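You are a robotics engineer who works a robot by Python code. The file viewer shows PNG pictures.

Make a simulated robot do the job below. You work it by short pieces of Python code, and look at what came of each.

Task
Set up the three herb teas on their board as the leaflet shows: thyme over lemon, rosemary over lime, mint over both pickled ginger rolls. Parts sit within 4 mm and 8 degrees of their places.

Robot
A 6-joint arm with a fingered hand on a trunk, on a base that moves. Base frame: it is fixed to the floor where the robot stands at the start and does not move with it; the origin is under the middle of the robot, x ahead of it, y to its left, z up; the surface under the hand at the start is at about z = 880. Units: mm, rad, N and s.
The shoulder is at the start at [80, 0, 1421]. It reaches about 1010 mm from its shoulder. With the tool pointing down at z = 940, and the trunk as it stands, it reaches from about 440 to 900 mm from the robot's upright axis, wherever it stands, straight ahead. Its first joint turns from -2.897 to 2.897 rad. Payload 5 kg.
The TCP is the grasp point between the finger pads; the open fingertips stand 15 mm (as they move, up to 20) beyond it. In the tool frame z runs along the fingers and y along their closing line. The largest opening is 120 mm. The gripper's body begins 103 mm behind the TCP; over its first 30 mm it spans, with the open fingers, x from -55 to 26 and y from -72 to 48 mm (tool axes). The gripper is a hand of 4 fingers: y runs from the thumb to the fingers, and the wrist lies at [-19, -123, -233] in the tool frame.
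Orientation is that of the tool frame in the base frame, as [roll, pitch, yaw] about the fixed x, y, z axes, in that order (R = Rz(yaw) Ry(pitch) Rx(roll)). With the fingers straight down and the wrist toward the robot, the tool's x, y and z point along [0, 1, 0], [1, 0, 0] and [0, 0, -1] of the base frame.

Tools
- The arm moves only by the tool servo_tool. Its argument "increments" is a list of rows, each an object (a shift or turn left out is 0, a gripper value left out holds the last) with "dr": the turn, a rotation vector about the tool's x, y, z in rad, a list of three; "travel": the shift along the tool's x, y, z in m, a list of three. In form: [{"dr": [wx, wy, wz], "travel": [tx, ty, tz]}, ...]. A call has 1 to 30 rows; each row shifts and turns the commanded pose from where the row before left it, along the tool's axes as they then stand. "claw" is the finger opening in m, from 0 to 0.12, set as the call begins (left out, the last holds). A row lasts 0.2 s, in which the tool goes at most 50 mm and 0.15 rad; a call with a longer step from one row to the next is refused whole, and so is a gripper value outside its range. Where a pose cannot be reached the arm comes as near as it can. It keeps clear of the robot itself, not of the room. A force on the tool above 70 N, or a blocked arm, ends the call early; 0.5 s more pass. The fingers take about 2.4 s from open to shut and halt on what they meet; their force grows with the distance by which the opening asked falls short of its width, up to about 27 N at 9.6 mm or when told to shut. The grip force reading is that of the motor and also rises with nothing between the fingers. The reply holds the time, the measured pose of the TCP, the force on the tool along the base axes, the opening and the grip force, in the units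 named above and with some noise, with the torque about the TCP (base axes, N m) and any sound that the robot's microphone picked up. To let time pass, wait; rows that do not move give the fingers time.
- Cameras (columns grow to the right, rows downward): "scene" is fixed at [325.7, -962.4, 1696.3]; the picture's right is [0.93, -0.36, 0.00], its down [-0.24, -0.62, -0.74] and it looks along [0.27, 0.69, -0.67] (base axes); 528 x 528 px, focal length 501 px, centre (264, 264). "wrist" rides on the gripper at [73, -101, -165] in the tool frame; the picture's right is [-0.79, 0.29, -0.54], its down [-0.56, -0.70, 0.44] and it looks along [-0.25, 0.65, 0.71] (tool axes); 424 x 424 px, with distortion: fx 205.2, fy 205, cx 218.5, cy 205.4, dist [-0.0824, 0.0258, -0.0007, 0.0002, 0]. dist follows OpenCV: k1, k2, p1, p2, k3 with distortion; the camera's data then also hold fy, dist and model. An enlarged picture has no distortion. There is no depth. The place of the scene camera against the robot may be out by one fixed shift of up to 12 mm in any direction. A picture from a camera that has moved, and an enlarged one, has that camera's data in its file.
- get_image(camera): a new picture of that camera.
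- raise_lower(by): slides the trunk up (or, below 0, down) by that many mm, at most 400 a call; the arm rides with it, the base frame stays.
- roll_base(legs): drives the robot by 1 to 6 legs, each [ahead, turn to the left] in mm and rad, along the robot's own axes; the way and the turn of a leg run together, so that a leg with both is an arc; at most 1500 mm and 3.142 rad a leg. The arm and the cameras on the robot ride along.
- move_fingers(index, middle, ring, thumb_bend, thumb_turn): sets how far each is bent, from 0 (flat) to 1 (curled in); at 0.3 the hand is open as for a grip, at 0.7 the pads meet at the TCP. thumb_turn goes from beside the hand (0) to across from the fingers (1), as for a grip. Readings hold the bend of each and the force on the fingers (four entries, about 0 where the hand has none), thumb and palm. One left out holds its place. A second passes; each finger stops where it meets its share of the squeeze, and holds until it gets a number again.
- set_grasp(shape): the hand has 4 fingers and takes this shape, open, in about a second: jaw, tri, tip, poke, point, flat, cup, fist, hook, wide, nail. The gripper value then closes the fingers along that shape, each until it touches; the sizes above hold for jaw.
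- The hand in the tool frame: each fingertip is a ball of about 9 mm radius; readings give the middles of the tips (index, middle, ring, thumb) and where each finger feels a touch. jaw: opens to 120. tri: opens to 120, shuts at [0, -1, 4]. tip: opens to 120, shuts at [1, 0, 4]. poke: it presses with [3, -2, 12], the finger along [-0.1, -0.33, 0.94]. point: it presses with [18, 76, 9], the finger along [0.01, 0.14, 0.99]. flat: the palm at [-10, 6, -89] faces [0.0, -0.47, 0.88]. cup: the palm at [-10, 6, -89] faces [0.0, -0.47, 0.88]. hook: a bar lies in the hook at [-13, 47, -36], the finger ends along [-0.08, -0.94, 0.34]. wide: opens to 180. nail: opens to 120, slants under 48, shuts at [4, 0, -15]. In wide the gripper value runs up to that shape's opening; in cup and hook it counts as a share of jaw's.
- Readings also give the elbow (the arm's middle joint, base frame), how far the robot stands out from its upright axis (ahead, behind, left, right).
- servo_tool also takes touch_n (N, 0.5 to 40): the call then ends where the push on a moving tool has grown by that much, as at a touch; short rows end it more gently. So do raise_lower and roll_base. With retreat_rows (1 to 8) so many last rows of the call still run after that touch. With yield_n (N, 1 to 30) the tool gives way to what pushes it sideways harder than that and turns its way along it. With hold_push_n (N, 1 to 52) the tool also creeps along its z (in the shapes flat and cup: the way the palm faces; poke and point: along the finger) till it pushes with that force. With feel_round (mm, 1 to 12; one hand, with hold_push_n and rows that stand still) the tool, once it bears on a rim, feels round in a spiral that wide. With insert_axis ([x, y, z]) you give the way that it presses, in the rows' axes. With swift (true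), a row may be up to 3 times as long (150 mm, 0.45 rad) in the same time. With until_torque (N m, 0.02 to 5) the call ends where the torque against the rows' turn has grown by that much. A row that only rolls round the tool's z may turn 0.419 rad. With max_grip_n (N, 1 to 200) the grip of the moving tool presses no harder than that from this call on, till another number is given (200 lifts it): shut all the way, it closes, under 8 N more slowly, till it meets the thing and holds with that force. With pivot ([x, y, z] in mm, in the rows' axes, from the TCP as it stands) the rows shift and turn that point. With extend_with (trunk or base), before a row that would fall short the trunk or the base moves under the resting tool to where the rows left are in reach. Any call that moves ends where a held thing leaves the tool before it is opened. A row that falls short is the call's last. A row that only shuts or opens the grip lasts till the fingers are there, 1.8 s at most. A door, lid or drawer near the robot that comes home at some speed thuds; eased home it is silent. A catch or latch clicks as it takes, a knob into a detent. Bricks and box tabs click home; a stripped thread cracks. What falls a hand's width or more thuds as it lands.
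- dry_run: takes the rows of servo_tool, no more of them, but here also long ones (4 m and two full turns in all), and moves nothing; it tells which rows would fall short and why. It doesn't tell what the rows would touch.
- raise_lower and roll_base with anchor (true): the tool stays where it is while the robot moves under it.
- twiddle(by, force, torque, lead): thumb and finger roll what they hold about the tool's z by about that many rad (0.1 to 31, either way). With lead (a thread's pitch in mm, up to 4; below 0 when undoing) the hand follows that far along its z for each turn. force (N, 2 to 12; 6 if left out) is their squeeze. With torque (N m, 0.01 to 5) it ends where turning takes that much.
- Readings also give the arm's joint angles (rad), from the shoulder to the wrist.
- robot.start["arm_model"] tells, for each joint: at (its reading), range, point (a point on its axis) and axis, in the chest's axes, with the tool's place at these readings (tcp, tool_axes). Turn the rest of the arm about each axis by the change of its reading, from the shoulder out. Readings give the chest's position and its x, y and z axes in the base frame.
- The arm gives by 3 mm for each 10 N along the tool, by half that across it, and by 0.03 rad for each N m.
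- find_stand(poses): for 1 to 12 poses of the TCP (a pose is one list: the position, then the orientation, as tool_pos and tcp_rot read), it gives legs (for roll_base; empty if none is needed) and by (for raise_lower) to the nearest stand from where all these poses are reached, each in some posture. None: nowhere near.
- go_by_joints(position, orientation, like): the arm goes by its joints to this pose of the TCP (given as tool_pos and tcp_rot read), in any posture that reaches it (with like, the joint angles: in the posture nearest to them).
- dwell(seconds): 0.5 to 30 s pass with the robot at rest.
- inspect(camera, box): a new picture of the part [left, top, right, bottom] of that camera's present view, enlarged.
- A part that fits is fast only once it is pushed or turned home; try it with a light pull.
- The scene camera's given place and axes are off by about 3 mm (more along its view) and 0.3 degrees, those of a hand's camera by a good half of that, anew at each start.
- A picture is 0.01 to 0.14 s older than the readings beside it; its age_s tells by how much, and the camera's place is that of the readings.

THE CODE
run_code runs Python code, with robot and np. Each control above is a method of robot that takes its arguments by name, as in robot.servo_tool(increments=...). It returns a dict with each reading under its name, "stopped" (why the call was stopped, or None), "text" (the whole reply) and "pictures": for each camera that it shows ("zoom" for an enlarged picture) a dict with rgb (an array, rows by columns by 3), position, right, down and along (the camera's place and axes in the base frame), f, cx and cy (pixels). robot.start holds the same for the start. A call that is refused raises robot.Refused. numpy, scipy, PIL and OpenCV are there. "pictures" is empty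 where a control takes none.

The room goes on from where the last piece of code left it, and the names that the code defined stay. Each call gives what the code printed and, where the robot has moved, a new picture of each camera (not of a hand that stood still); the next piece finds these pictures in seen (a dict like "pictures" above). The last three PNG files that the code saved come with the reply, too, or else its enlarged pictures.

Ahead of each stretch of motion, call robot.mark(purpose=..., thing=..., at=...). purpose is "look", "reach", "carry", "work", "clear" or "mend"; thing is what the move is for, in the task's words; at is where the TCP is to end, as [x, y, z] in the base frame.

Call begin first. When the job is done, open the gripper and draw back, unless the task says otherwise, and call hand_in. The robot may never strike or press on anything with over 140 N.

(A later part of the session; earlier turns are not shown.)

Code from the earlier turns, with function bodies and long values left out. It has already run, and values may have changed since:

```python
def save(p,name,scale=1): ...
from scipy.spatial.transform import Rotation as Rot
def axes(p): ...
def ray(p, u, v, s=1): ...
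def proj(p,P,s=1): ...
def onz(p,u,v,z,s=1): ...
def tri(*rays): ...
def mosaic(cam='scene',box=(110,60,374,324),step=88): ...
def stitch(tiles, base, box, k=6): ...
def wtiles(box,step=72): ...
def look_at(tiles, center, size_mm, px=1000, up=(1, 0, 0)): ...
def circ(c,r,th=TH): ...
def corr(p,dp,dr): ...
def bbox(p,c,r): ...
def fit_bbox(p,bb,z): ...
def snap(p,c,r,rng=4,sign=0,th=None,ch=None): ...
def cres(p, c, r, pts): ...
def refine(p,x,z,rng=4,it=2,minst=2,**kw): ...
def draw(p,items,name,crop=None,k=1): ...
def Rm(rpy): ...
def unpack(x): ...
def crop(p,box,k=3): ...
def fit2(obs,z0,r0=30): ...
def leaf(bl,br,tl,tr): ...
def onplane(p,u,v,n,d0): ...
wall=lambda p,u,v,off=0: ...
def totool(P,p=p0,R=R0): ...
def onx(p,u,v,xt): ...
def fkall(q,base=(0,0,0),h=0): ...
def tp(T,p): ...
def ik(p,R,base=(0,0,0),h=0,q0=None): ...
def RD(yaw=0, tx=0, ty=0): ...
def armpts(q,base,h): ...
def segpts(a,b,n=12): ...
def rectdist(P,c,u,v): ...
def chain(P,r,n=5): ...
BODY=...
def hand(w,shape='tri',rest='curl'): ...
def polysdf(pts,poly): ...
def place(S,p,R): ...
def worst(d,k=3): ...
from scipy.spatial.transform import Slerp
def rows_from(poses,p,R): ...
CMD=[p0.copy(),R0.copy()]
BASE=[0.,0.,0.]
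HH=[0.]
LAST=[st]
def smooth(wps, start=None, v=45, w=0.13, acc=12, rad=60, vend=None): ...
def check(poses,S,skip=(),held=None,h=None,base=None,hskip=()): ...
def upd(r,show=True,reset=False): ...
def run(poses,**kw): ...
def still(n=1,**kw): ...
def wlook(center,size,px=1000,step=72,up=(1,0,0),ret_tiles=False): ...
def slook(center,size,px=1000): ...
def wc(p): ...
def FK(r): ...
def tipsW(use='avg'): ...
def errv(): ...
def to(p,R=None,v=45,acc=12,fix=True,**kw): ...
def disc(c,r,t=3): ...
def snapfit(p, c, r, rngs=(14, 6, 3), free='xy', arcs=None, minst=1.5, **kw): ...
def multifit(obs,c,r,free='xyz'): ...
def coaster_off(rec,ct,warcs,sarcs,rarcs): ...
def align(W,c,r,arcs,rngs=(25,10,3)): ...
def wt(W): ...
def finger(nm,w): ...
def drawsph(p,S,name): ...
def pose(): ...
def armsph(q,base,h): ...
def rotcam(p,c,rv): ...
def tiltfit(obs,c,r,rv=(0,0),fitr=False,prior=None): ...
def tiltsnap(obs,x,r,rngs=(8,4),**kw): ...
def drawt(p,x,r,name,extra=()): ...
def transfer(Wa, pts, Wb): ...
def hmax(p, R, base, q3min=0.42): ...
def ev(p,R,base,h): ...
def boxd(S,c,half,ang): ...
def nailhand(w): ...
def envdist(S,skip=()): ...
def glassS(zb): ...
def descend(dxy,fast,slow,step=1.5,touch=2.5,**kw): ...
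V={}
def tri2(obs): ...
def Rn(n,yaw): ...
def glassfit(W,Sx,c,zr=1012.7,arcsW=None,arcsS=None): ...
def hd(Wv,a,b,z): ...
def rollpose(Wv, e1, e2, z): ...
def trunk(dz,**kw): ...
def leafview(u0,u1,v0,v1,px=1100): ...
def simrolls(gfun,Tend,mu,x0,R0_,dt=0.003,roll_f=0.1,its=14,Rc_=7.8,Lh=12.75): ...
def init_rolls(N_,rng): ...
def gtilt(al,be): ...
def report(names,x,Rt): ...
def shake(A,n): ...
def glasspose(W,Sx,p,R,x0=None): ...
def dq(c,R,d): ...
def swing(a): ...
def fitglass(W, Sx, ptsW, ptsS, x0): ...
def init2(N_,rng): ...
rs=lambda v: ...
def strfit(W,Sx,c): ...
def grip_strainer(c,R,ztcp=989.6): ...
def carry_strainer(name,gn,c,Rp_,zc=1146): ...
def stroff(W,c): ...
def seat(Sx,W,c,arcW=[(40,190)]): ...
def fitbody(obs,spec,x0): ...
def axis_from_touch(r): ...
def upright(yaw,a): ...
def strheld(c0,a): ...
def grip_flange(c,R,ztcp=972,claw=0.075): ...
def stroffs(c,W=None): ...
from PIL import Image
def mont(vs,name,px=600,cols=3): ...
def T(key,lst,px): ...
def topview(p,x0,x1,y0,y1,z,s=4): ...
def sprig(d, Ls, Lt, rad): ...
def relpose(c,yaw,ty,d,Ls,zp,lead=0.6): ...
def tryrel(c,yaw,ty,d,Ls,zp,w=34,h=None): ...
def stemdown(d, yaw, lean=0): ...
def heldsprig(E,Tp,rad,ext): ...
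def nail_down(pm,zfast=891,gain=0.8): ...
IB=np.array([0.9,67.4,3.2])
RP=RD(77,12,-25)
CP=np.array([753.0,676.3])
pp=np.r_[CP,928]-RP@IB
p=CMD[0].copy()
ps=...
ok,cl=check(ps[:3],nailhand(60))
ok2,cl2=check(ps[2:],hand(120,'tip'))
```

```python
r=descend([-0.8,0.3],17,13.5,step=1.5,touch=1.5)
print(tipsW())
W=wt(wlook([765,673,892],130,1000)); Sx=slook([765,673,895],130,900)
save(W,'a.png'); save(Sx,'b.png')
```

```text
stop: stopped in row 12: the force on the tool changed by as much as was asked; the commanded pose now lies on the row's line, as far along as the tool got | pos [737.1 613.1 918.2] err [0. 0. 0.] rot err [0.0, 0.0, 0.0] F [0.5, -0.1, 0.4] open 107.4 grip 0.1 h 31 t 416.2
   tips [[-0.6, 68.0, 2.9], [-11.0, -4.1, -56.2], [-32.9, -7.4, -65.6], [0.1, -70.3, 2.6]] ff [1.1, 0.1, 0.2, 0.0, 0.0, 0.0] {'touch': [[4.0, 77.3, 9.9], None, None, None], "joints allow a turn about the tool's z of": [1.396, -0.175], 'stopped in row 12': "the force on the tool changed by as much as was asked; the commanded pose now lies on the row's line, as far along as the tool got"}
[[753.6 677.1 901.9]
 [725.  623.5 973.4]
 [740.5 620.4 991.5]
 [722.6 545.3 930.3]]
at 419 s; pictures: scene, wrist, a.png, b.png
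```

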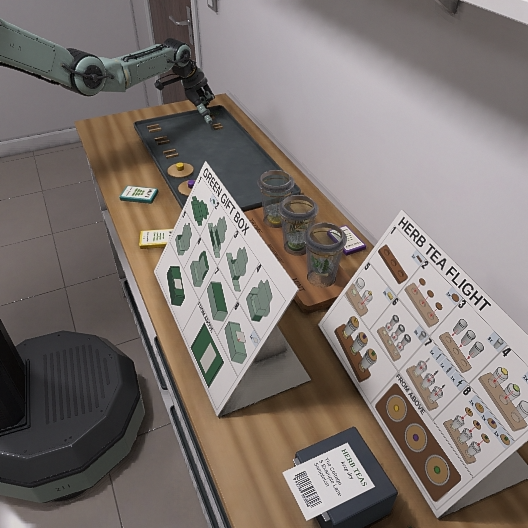

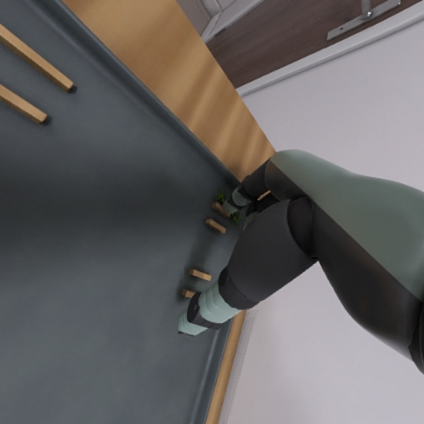

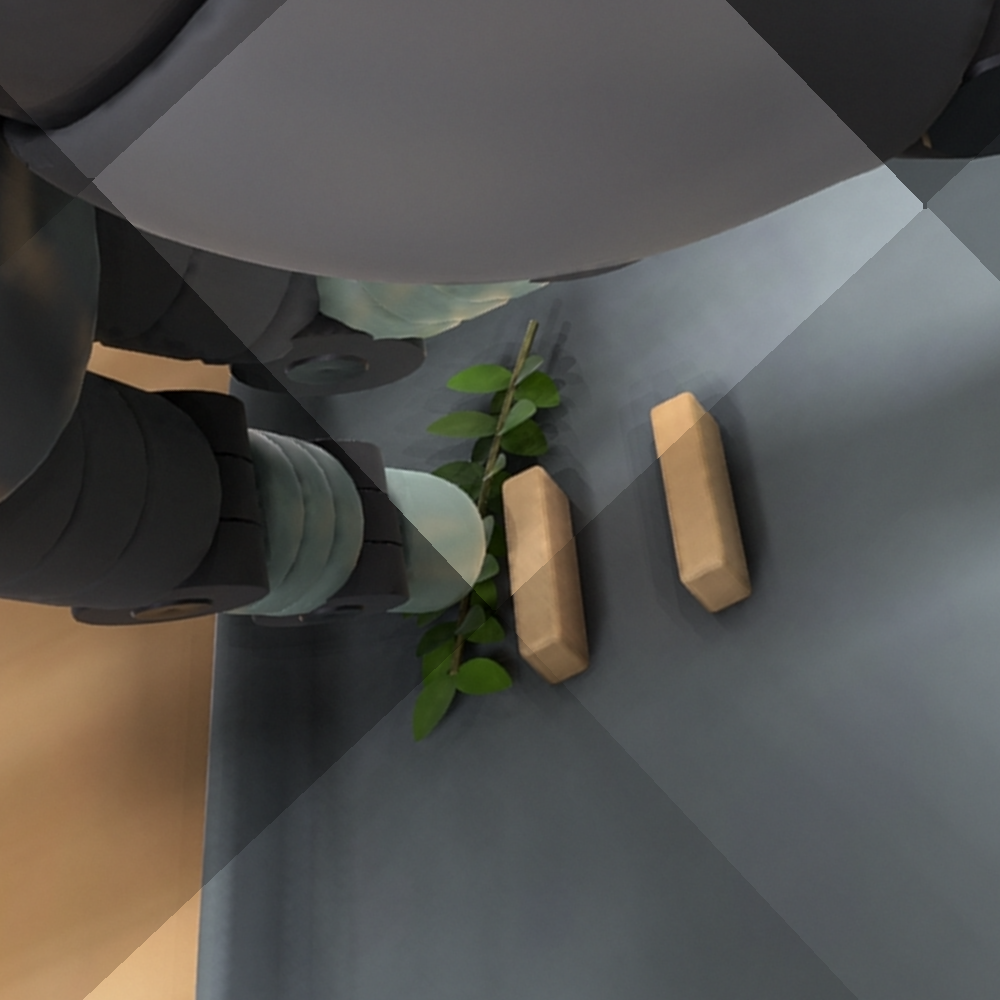

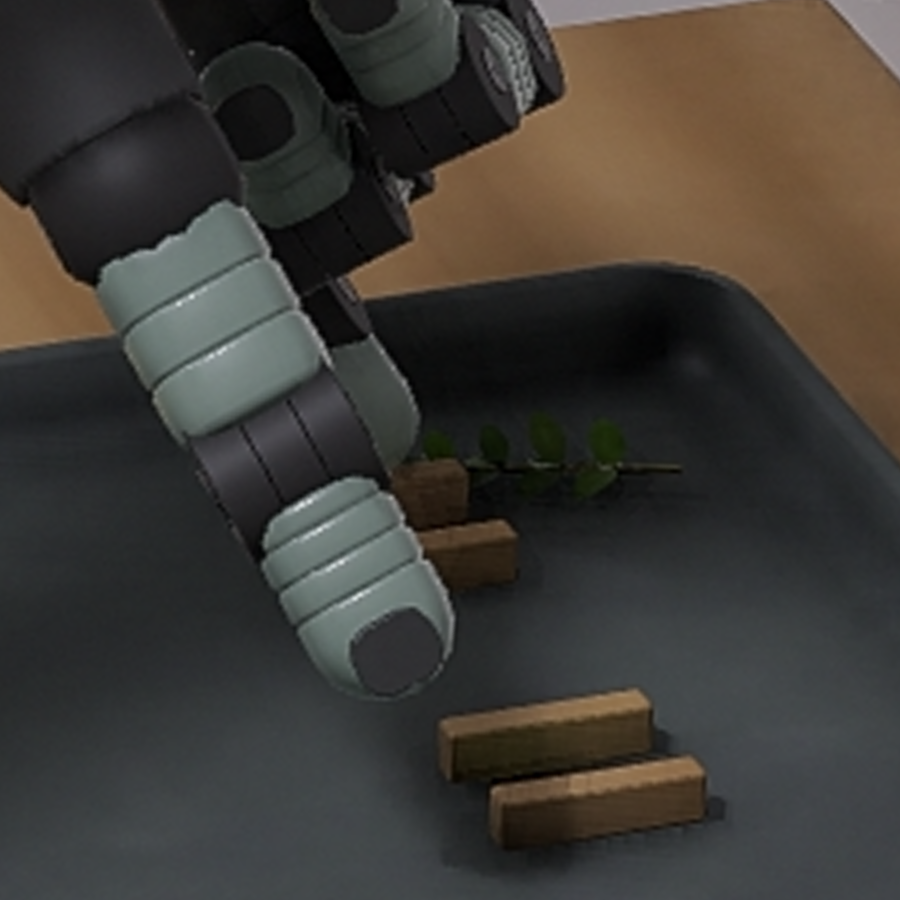

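```python
IB=np.array([-0.6,68,2.9]); C0=CMD[0]+CMD[1]@IB; Rc=CMD[1].copy()
def Rz(a): return Rot.from_euler('z',a,degrees=True).as_matrix()
robot.mark(purpose='work',thing='thyme',at=[660.0,570.0,918.0])
ps=[]
for dx,dy,a_ in ((-2,1,3),(-6,2,7),(-12,2.5,11),(-19,2.5,13)):
    R_=Rz(a_)@Rc; ps.append((C0+[dx,dy,0]-R_@IB,R_))
r=run(ps,hold_push_n=1.5); upd(r,show=False,reset=True)
print(tipsW())
W=wt(wlook([755,676,892],140,1000)); Sx=slook([755,673,895],140,900)
Image.fromarray(topview(W,690,820,620,720,892,8)).save('a.png'); save(Sx,'b.png')
```

```text
stop: None | pos [733.3 613.4 918.4] err [ 0.4 -0.1  0.2] rot err [0.03, 0.18, 0.04] F [0.4, -0.3, 1.7] open 107.9 grip 0.1 h 31 t 419.9
   tips [[1.2, 60.1, 4.8], [-11.0, -4.1, -56.2], [-32.9, -7.4, -65.6], [0.1, -70.3, 2.6]] ff [1.4, 0.0, 0.1, 0.0, 0.0, 0.0] {'touch': [[2.8, 58.8, 13.7], None, None, None], "joints allow a turn about the tool's z of": [1.92, -0.175]}
[[734.1 671.2 901.3]
 [719.4 620.7 973.6]
 [735.2 621.2 991.7]
 [734.5 544.1 930.5]]
at 422 s; pictures: scene, wrist, a.png, b.png
```

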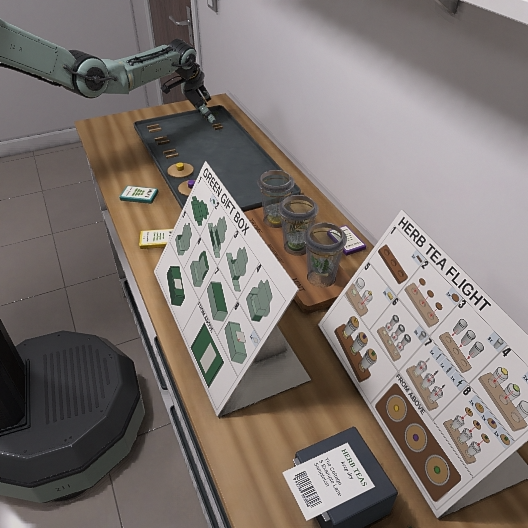

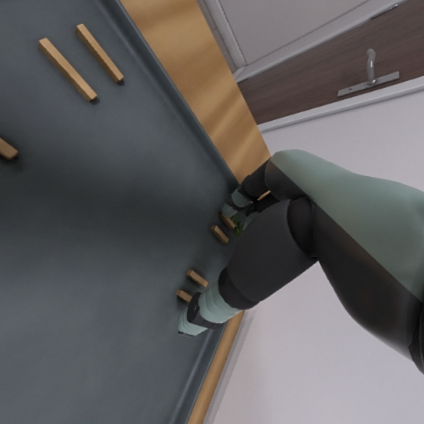

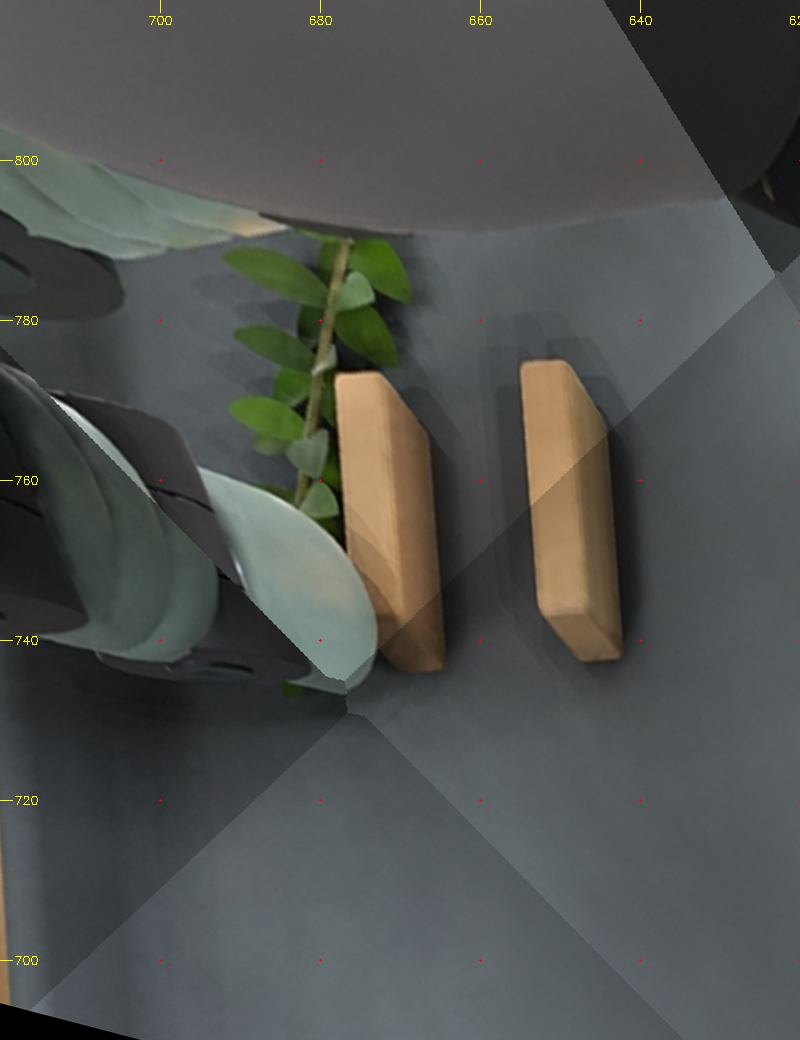

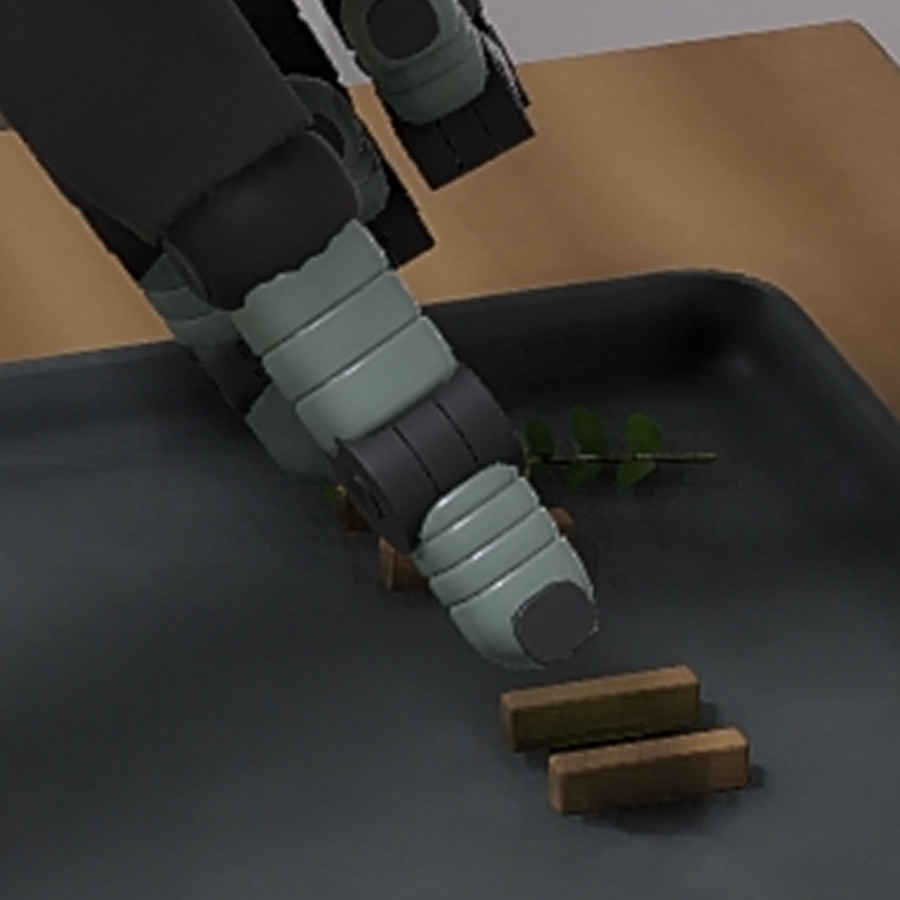

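```python
for i in range(2):
    r=upd(robot.dwell(seconds=0.5),reset=True); print(r['bend'],tipsW()[0])
W=wt(wlook([755,676,892],140,1000)); Sx=slook([755,673,895],140,900)
Image.fromarray(topview(W,690,820,620,720,889,8)).save('a.png'); save(W,'b.png')
print(W['position'],W['raw']['position'])
```

```text
stop: None | pos [733.  613.6 918.4] err [0. 0. 0.] rot err [0.0, 0.0, 0.0] F [-0.7, 1.1, 1.3] open 108.6 grip 0.0 h 31 t 424.8
   tips [[-0.1, 58.3, 6.0], [-11.0, -4.1, -56.2], [-32.9, -7.4, -65.6], [0.1, -70.3, 2.6]] ff [2.0, 0.1, 0.0, 0.0, 0.1, 0.1] {'mean force': [-0.27, 0.48, 1.67], 'touch': [[1.9, 57.3, 12.4], None, None, None]}
[0.36, 0.93, 0.95, 0.33, 0.97] [735.4 669.6 901.3]
stop: None | pos [731.7 613.7 917.8] err [0. 0. 0.] rot err [0.0, 0.0, 0.0] F [-0.5, 1.1, 0.7] open 105.6 grip 0.0 h 30 t 425.3
   tips [[0.3, 59.1, 5.4], [-11.0, -4.1, -56.2], [-32.9, -7.4, -65.6], [0.1, -70.3, 2.6]] ff [1.2, 0.0, 0.0, 0.0, 0.0, 0.0] {'mean force': [-0.67, 0.33, 0.98], 'touch': [[0.9, 58.8, 13.7], None, None, None]}
[0.36, 0.93, 0.95, 0.33, 0.97] [733.5 670.5 900.8]
[ 596.   538.5 1055.5] [ 595.7  537.3 1055. ]
at 428 s; pictures: scene, wrist, a.png, b.png
```

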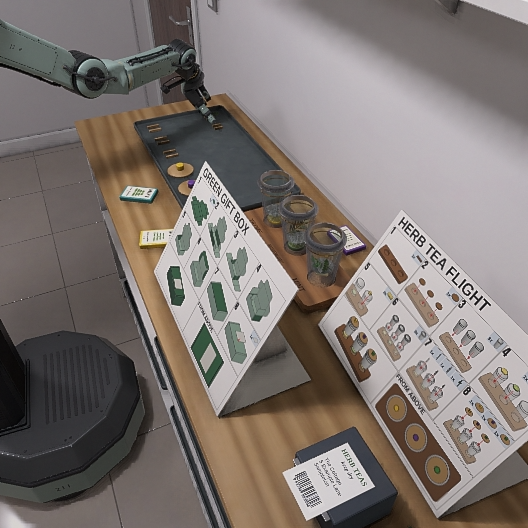

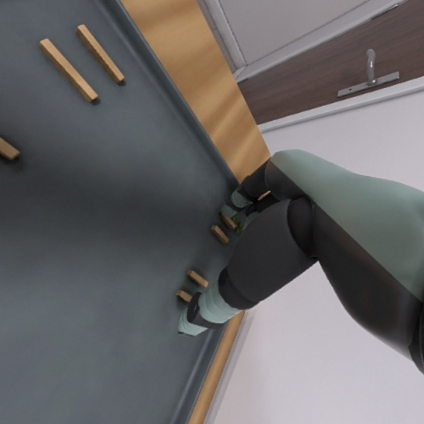

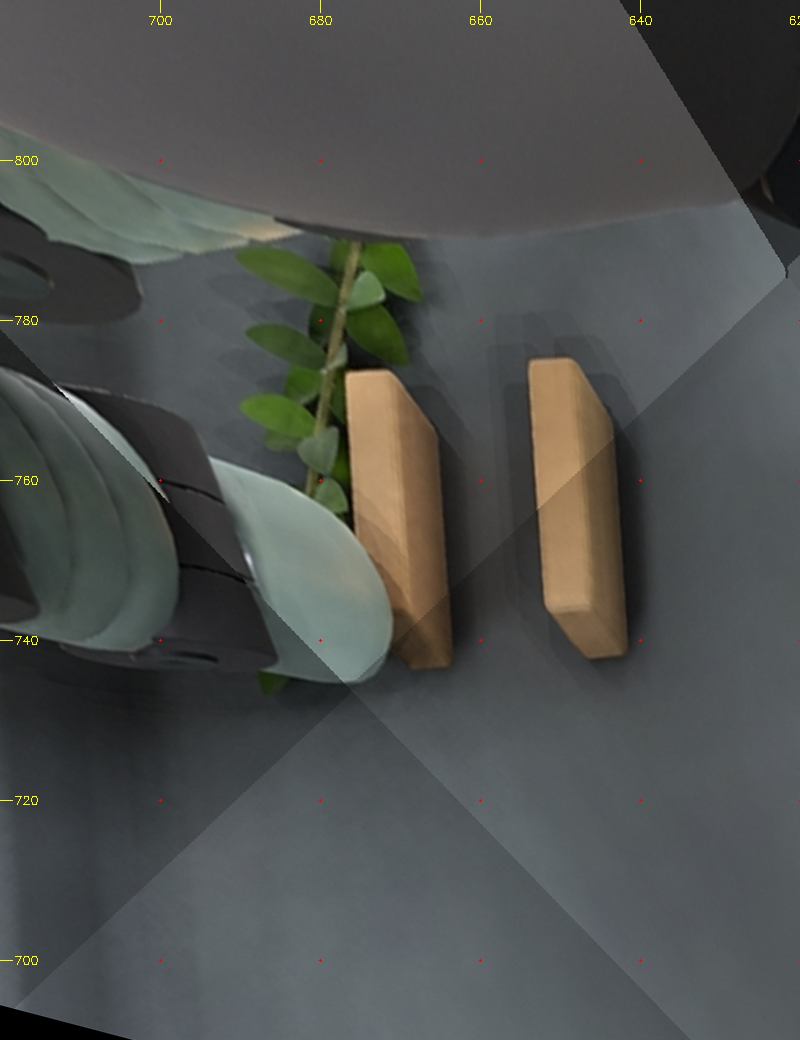

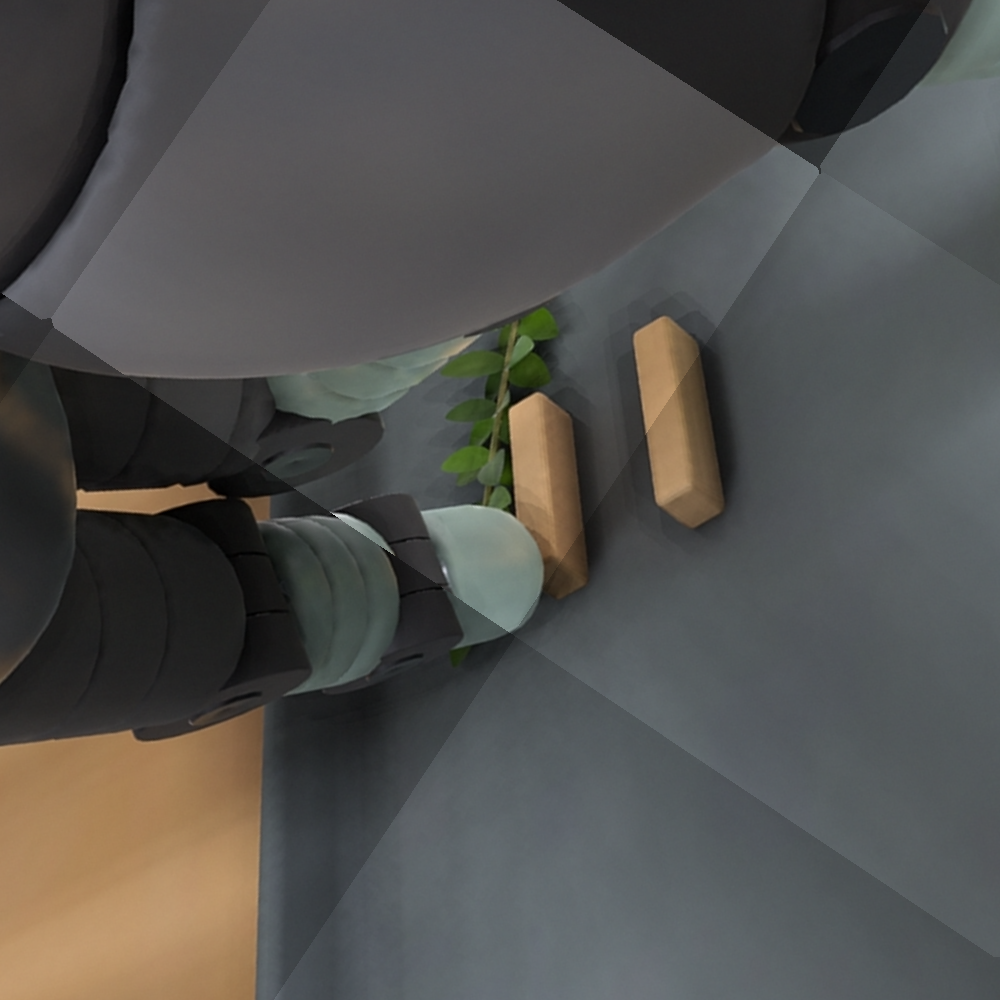

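```python
S_old=V['thyme'][-1]; Sn=slook([765,673,895],130,900)
Image.fromarray(np.hstack([S_old['rgb'],Sn['rgb']])).save('a.png')
IP=np.array([18,75,1.0])
for yaw in (85,70,55):
  for tx,ty in ((-22,0),(-22,-10),(-22,-20),(-30,-10)):
    R_=RD(yaw,tx,ty); pp=np.array([756,677,903])-R_@IP
    q,e=ik(pp,R_,BASE,HH[0],[0.5,0.9,0,0.6,0.2,-1.3,-0.5]); S_=place(np.vstack([BODY,finger('middle','curl'),finger('ring','curl')]),pp,R_)
    print(yaw,tx,ty,round(e,1),q.round(2).tolist(),'lowest other part',(S_[:,2]-S_[:,3]).min().round(0),pp)
```

```text
85 -22 0 60.6 [-0.33, 0.95, 0.0, 0.21, 1.16, -0.92, -1.78] lowest other part 902.0 [767.8 605.8 875.8]
85 -22 -10 33.7 [-0.35, 0.93, 0.0, 0.21, 1.22, -0.83, -1.91] lowest other part 906.0 [767.3 604.7 878.7]
85 -22 -20 9.3 [-0.37, 0.91, 0.0, 0.21, 1.33, -0.72, -2.09] lowest other part 909.0 [766.2 603.6 881.5]
85 -30 -10 46.1 [-0.33, 0.89, 0.0, 0.21, 1.42, -0.85, -2.06] lowest other part 894.0 [767.6 608.7 869.1]
70 -22 0 15.4 [-0.36, 0.92, 0.0, 0.21, 1.24, -0.76, -1.69] lowest other part 902.0 [749.  605.1 875.8]
70 -22 -10 0.0 [-0.39, 0.75, 0.0, 0.55, 1.07, -0.68, -1.54] lowest other part 906.0 [748.2 604.2 878.7]
70 -22 -20 0.0 [-0.44, 0.6, 0.0, 0.8, 0.89, -0.57, -1.42] lowest other part 909.0 [746.9 603.5 881.5]
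70 -30 -10 2.0 [-0.37, 0.85, 0.0, 0.21, 1.59, -0.66, -2.08] lowest other part 894.0 [749.6 608.  869.1]
55 -22 0 0.0 [-0.43, 0.63, 0.0, 0.75, 0.88, -0.63, -1.09] lowest other part 902.0 [730.6 609.4 875.8]
55 -22 -10 0.0 [-0.49, 0.54, 0.0, 0.92, 0.61, -0.53, -0.9] lowest other part 906.0 [729.6 608.7 878.7]
55 -22 -20 0.0 [-0.55, 0.48, 0.0, 1.01, 0.26, -0.43, -0.66] lowest other part 909.0 [728.2 608.4 881.5]
55 -30 -10 0.0 [-0.47, 0.53, 0.0, 0.83, 1.05, -0.39, -1.33] lowest other part 894.0 [731.9 612.  869.1]
at 430 s; pictures: a.png
```

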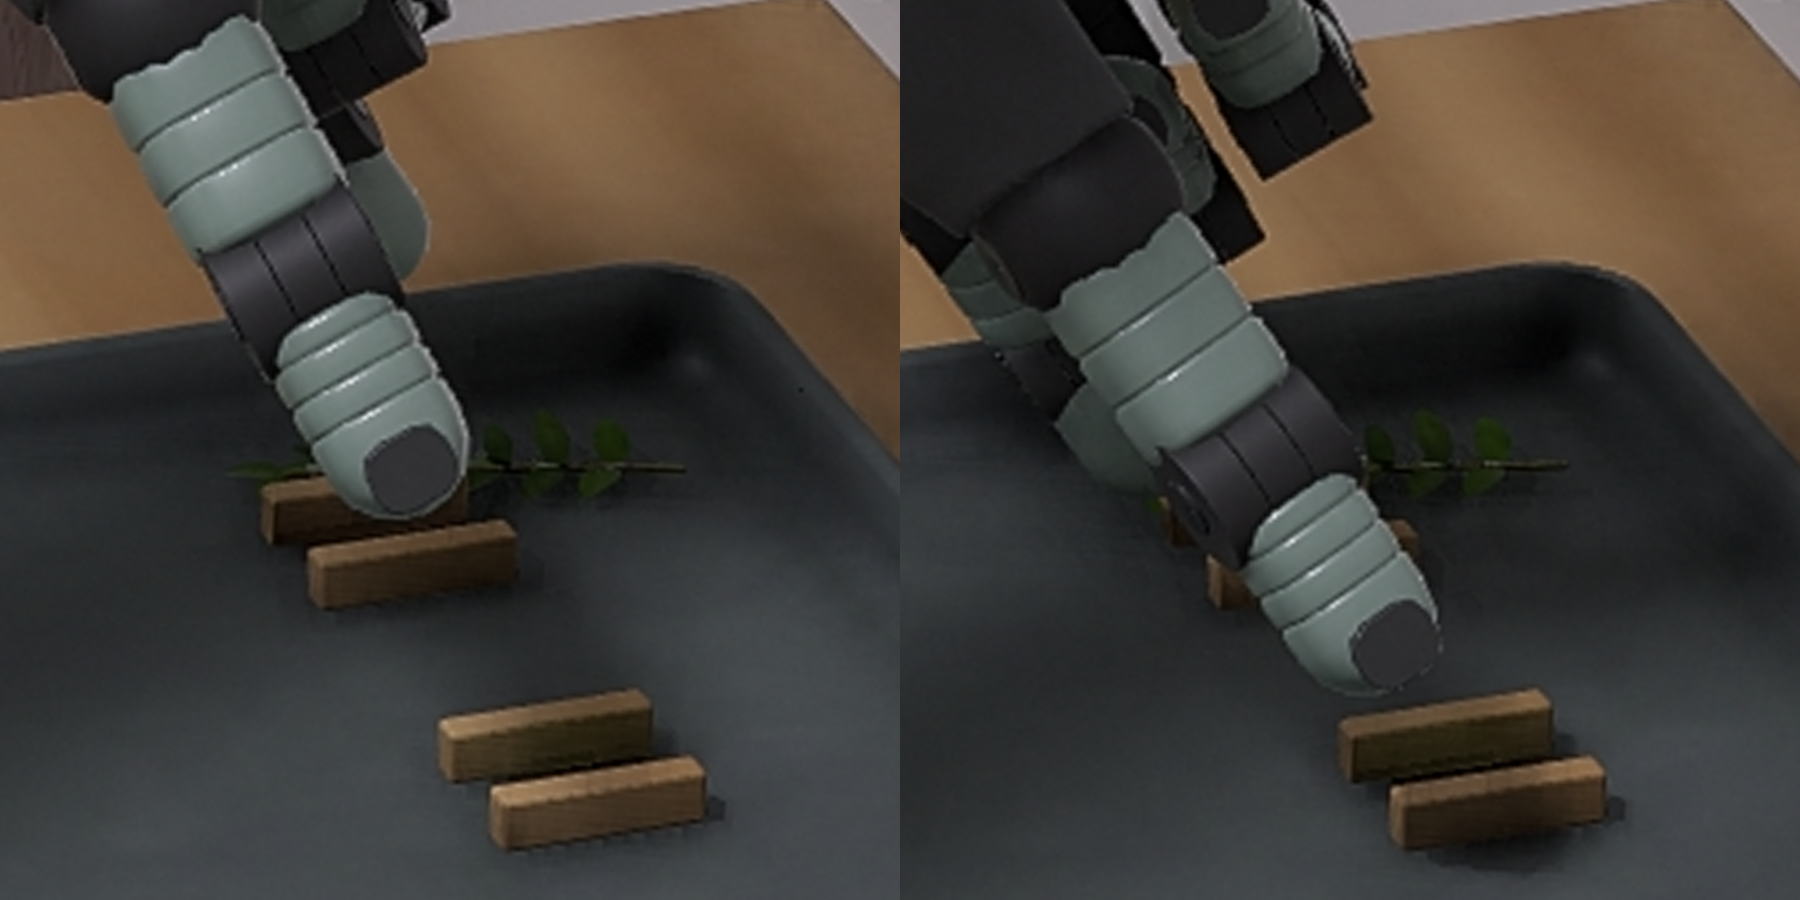

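```python
robot.mark(purpose='mend',thing='thyme',at=[738.0,606.0,880.0])
r=run(smooth([(CMD[0]+[6,3,22],CMD[1])],v=12,acc=7))
r=upd(robot.set_grasp(shape='point'))
IP=np.array(r['fingertips'][0]); print(IP)
RQ=RD(62,-22,-12); CP=np.array([754.0,678.0]); pq=np.r_[CP,918]-RQ@IP
ps=[]; Cn=CMD[0]+CMD[1]@IP; sl=Slerp([0,1],Rot.from_matrix([CMD[1],RQ]))
for f in (0.06,0.18,0.33,0.49,0.65,0.8,0.93,1):
    R_=sl([f])[0].as_matrix(); ps.append((Cn+(np.r_[CP,918]-Cn)*f-R_@IP,R_))
ok,cl=check(ps,np.vstack([BODY,finger('middle','curl'),finger('ring','curl')]))
print(min((place(np.vstack([BODY,finger('middle','curl'),finger('ring','curl')]),*q_)[:,2]-12).min() for q_ in ps))
if ok and cl>10 and abs(IP[1]-75)<6:
    r=run(ps); print(tipsW())
    W=wt(wlook([760,676,892],140,1000)); Sx=slook([755,650,905],200,900)
    Image.fromarray(topview(W,690,820,620,720,892.4,8)).save('a.png'); save(Sx,'b.png')
```

```text
stop: None | pos [739.3 614.9 938.2] err [ 1.6 -1.8 -1.6] rot err [-0.09, -0.12, 0.07] F [-0.1, 0.4, 0.2] open 110.2 grip 0.0 h 31 t 431.0
   tips [[0.5, 67.3, 2.9], [-11.0, -4.1, -56.2], [-32.9, -7.4, -65.6], [0.1, -70.3, 2.6]] ff [0.0, 0.0, 0.1, 0.0, 0.1, 0.0] {"joints allow a turn about the tool's z of": [1.92, -0.175]}
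stop: None | pos [739.  614.6 937.8] err [ 1.3 -2.1 -2. ] rot err [-0.09, -0.12, 0.07] F [0.0, -0.3, 0.7] open 0.0 grip 0.1 h 31 t 432.6
   tips [[17.3, 73.4, 2.3], [-13.0, -9.1, -62.7], [-32.7, -11.7, -71.2], [22.5, 40.5, -32.4]] ff [0.1, 0.0, 0.0, 0.0, 0.0, 0.0] {}
[17.3 73.4  2.3]
rows 8 ikerr 0.0 q3min 0.78 q5max 1.04 dq 0.08 [('wall', 113.0), ('arm-ly', 125.1), ('ly', 132.8), ('arm-lp', 177.9)]
922.8303538639489
stop: None | pos [736.4 606.7 896.1] err [ 0.9 -1.6  0.2] rot err [-0.05, -0.38, -0.22] F [0.6, -0.4, 0.1] open 0.0 grip 0.0 h 31 t 434.7
   tips [[17.0, 70.7, 2.5], [-12.5, -8.1, -67.5], [-33.3, -11.4, -73.9], [22.2, 35.9, -31.9]] ff [0.1, 0.1, 0.0, 0.0, 0.1, 0.0] {"joints allow a turn about the tool's z of": [0.349, -0.698]}
[[754.1 674.1 917.1]
 [718.7 578.3 956.6]
 [732.1 563.2 965.3]
 [722.2 640.7 934.1]]
at 435 s; pictures: scene, wrist, a.png, b.png
```

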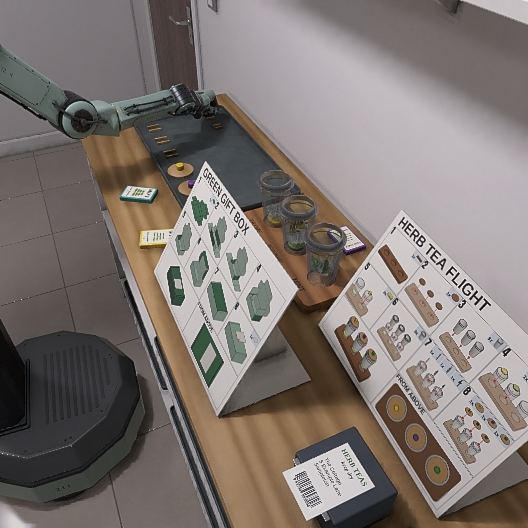

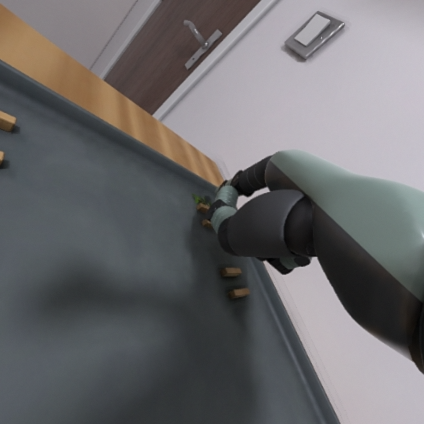

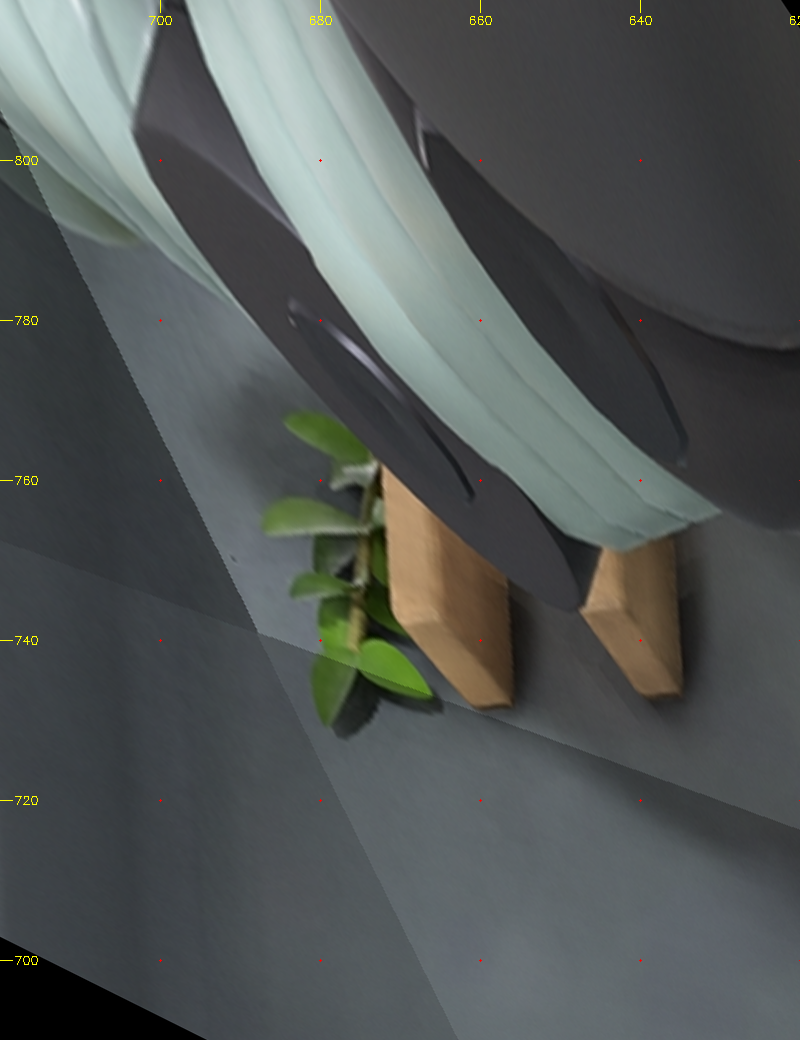

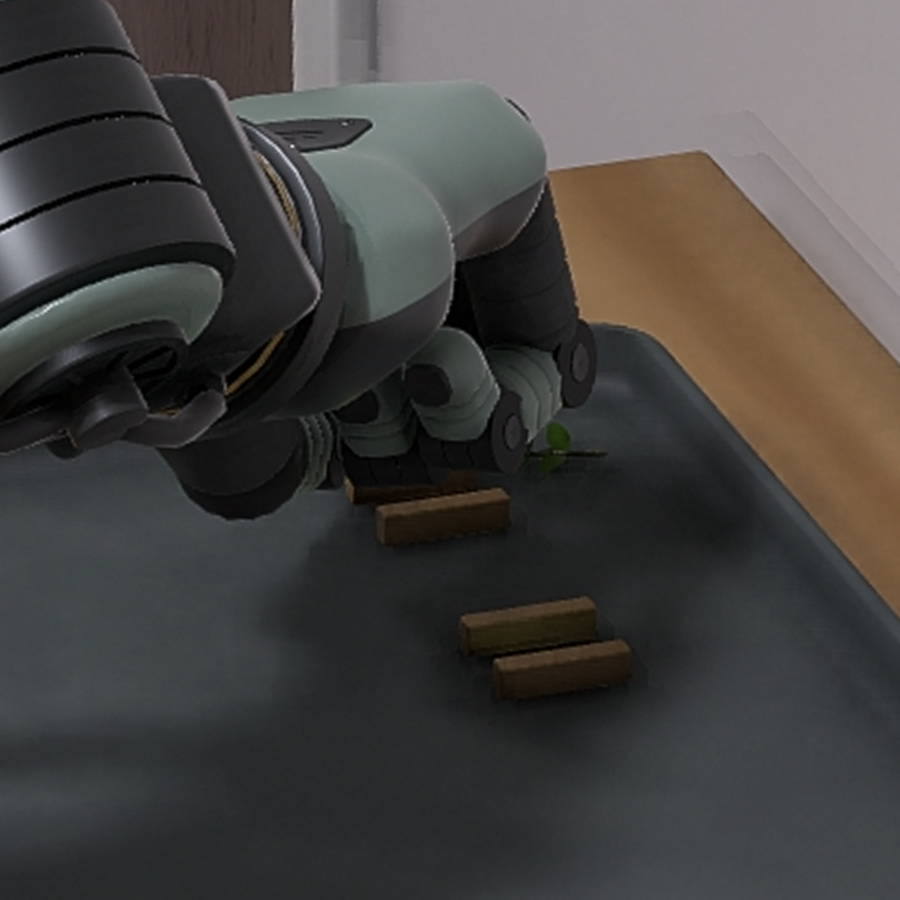

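```python
r=descend([0,2.0],9,12,step=1.5,touch=1.5)
print(tipsW()); p=np.array(r['tool_pos']); R=Rm(r['tcp_rot'])
if r.get('touch') and r['touch'][0]: print('touch at',p+R@np.array(r['touch'][0]))
W=wt(wlook([750,676,892],140,1000)); save(W,'a.png')
```

```text
stop: stopped in row 10: the force on the tool changed by as much as was asked; the commanded pose now lies on the row's line, as far along as the tool got | pos [736.  608.6 877.9] err [0. 0. 0.] rot err [0.0, 0.0, 0.0] F [0.2, 0.0, -0.2] open 115.2 grip 0.0 h 30 t 437.3
   tips [[17.6, 75.9, -0.9], [-12.5, -8.1, -67.5], [-33.3, -11.4, -73.9], [22.2, 35.9, -31.9]] ff [0.1, 0.0, 0.0, 0.0, 0.0, 0.0] {"joints allow a turn about the tool's z of": [0.349, -0.524], 'stopped in row 10': "the force on the tool changed by as much as was asked; the commanded pose now lies on the row's line, as far along as the tool got"}
[[754.1 679.8 903.8]
 [718.4 580.2 938.4]
 [731.8 565.1 947.1]
 [721.7 642.6 915.9]]
at 437 s; pictures: scene, wrist, a.png
```

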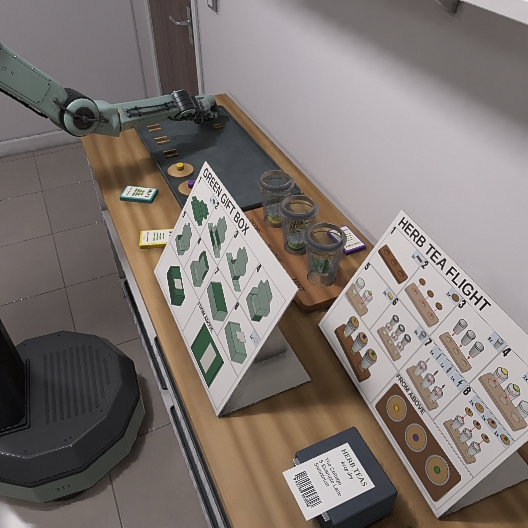

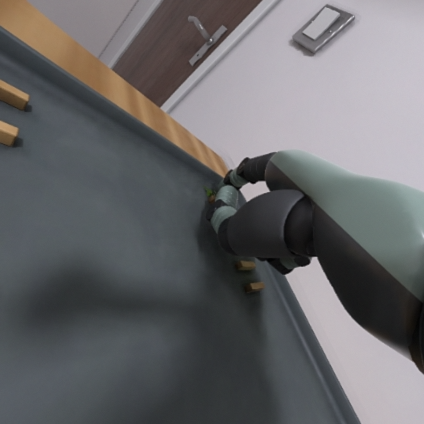

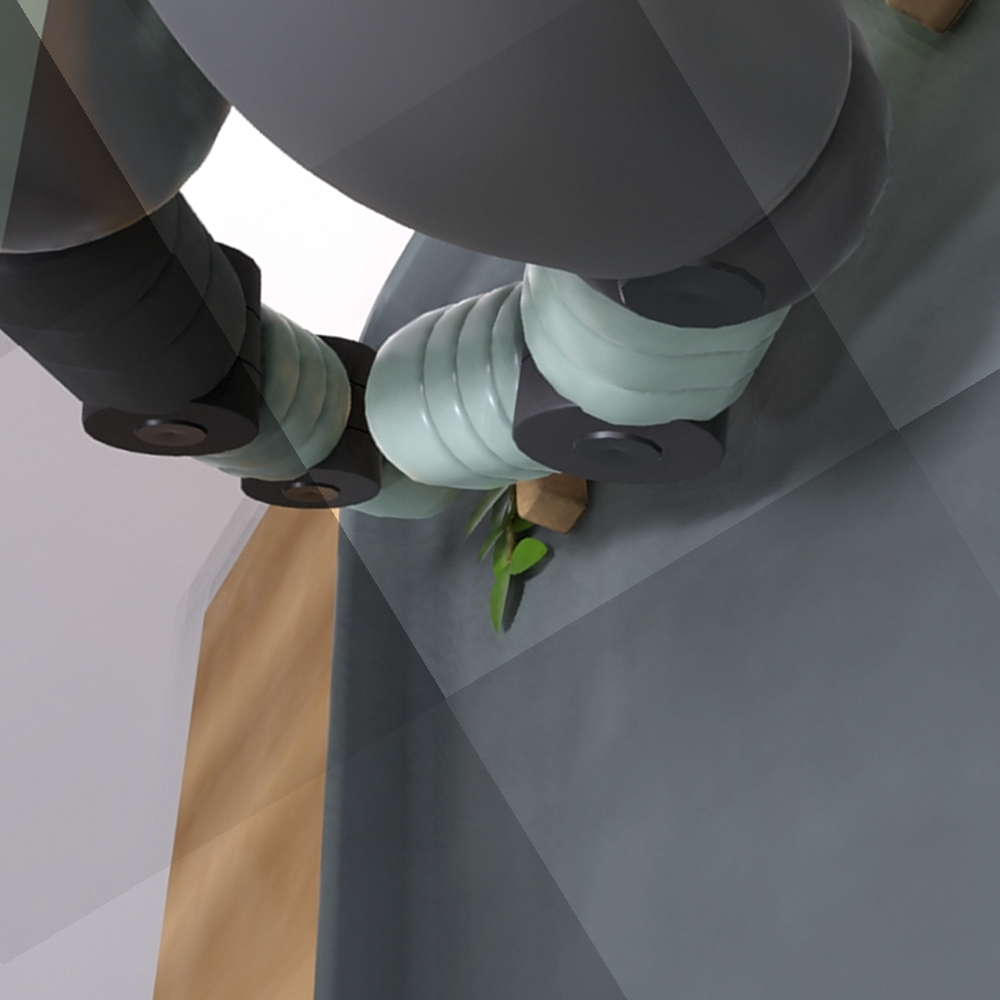

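```python
IP=np.array(LAST[0]['fingertips'][0]); C0=CMD[0]+CMD[1]@IP; Rc=CMD[1].copy()
robot.mark(purpose='work',thing='thyme',at=[650.0,560.0,876.0])
ps=[]
for dx,dy,a_ in ((0,-1,0),(0,-2,0),(0,-2,0),(-2,-2,1),(-6,-2,3),(-12,-1.5,5),(-19,-1,7)):
    R_=Rz(a_)@Rc; ps.append((C0+[dx,dy,0]-R_@IP,R_))
r=run(ps,hold_push_n=1.5); upd(r,show=False,reset=True)
print(tipsW()); p=np.array(r['tool_pos']); R=Rm(r['tcp_rot'])
if r.get('touch') and r['touch'][0]: print('touch at',p+R@np.array(r['touch'][0]))
W=wt(wlook([735,676,892],140,1000)); save(W,'a.png'); Sn=slook([765,673,895],130,900); save(Sn,'b.png')
```

```text
stop: None | pos [726.8 606.7 875. ] err [ 1.   0.8 -2.9] rot err [-0.0, 0.26, -0.09] F [-1.1, -0.1, 1.3] open 0.1 grip 0.1 h 31 t 439.0
   tips [[16.9, 74.5, -0.1], [-12.5, -8.1, -67.5], [-33.3, -11.4, -73.9], [22.2, 35.9, -31.9]] ff [0.6, 0.0, 0.0, 0.1, 0.0, 0.0] {'touch': [[20.8, 73.8, 7.2], None, None, None], "joints allow a turn about the tool's z of": [0.349, -0.349]}
[[736.8 678.3 899.8]
 [713.  576.4 935.6]
 [728.1 563.  944.2]
 [708.7 638.7 913.1]]
touch at [735.5 681.3 892.1]
at 439 s; pictures: scene, wrist, a.png, b.png
```

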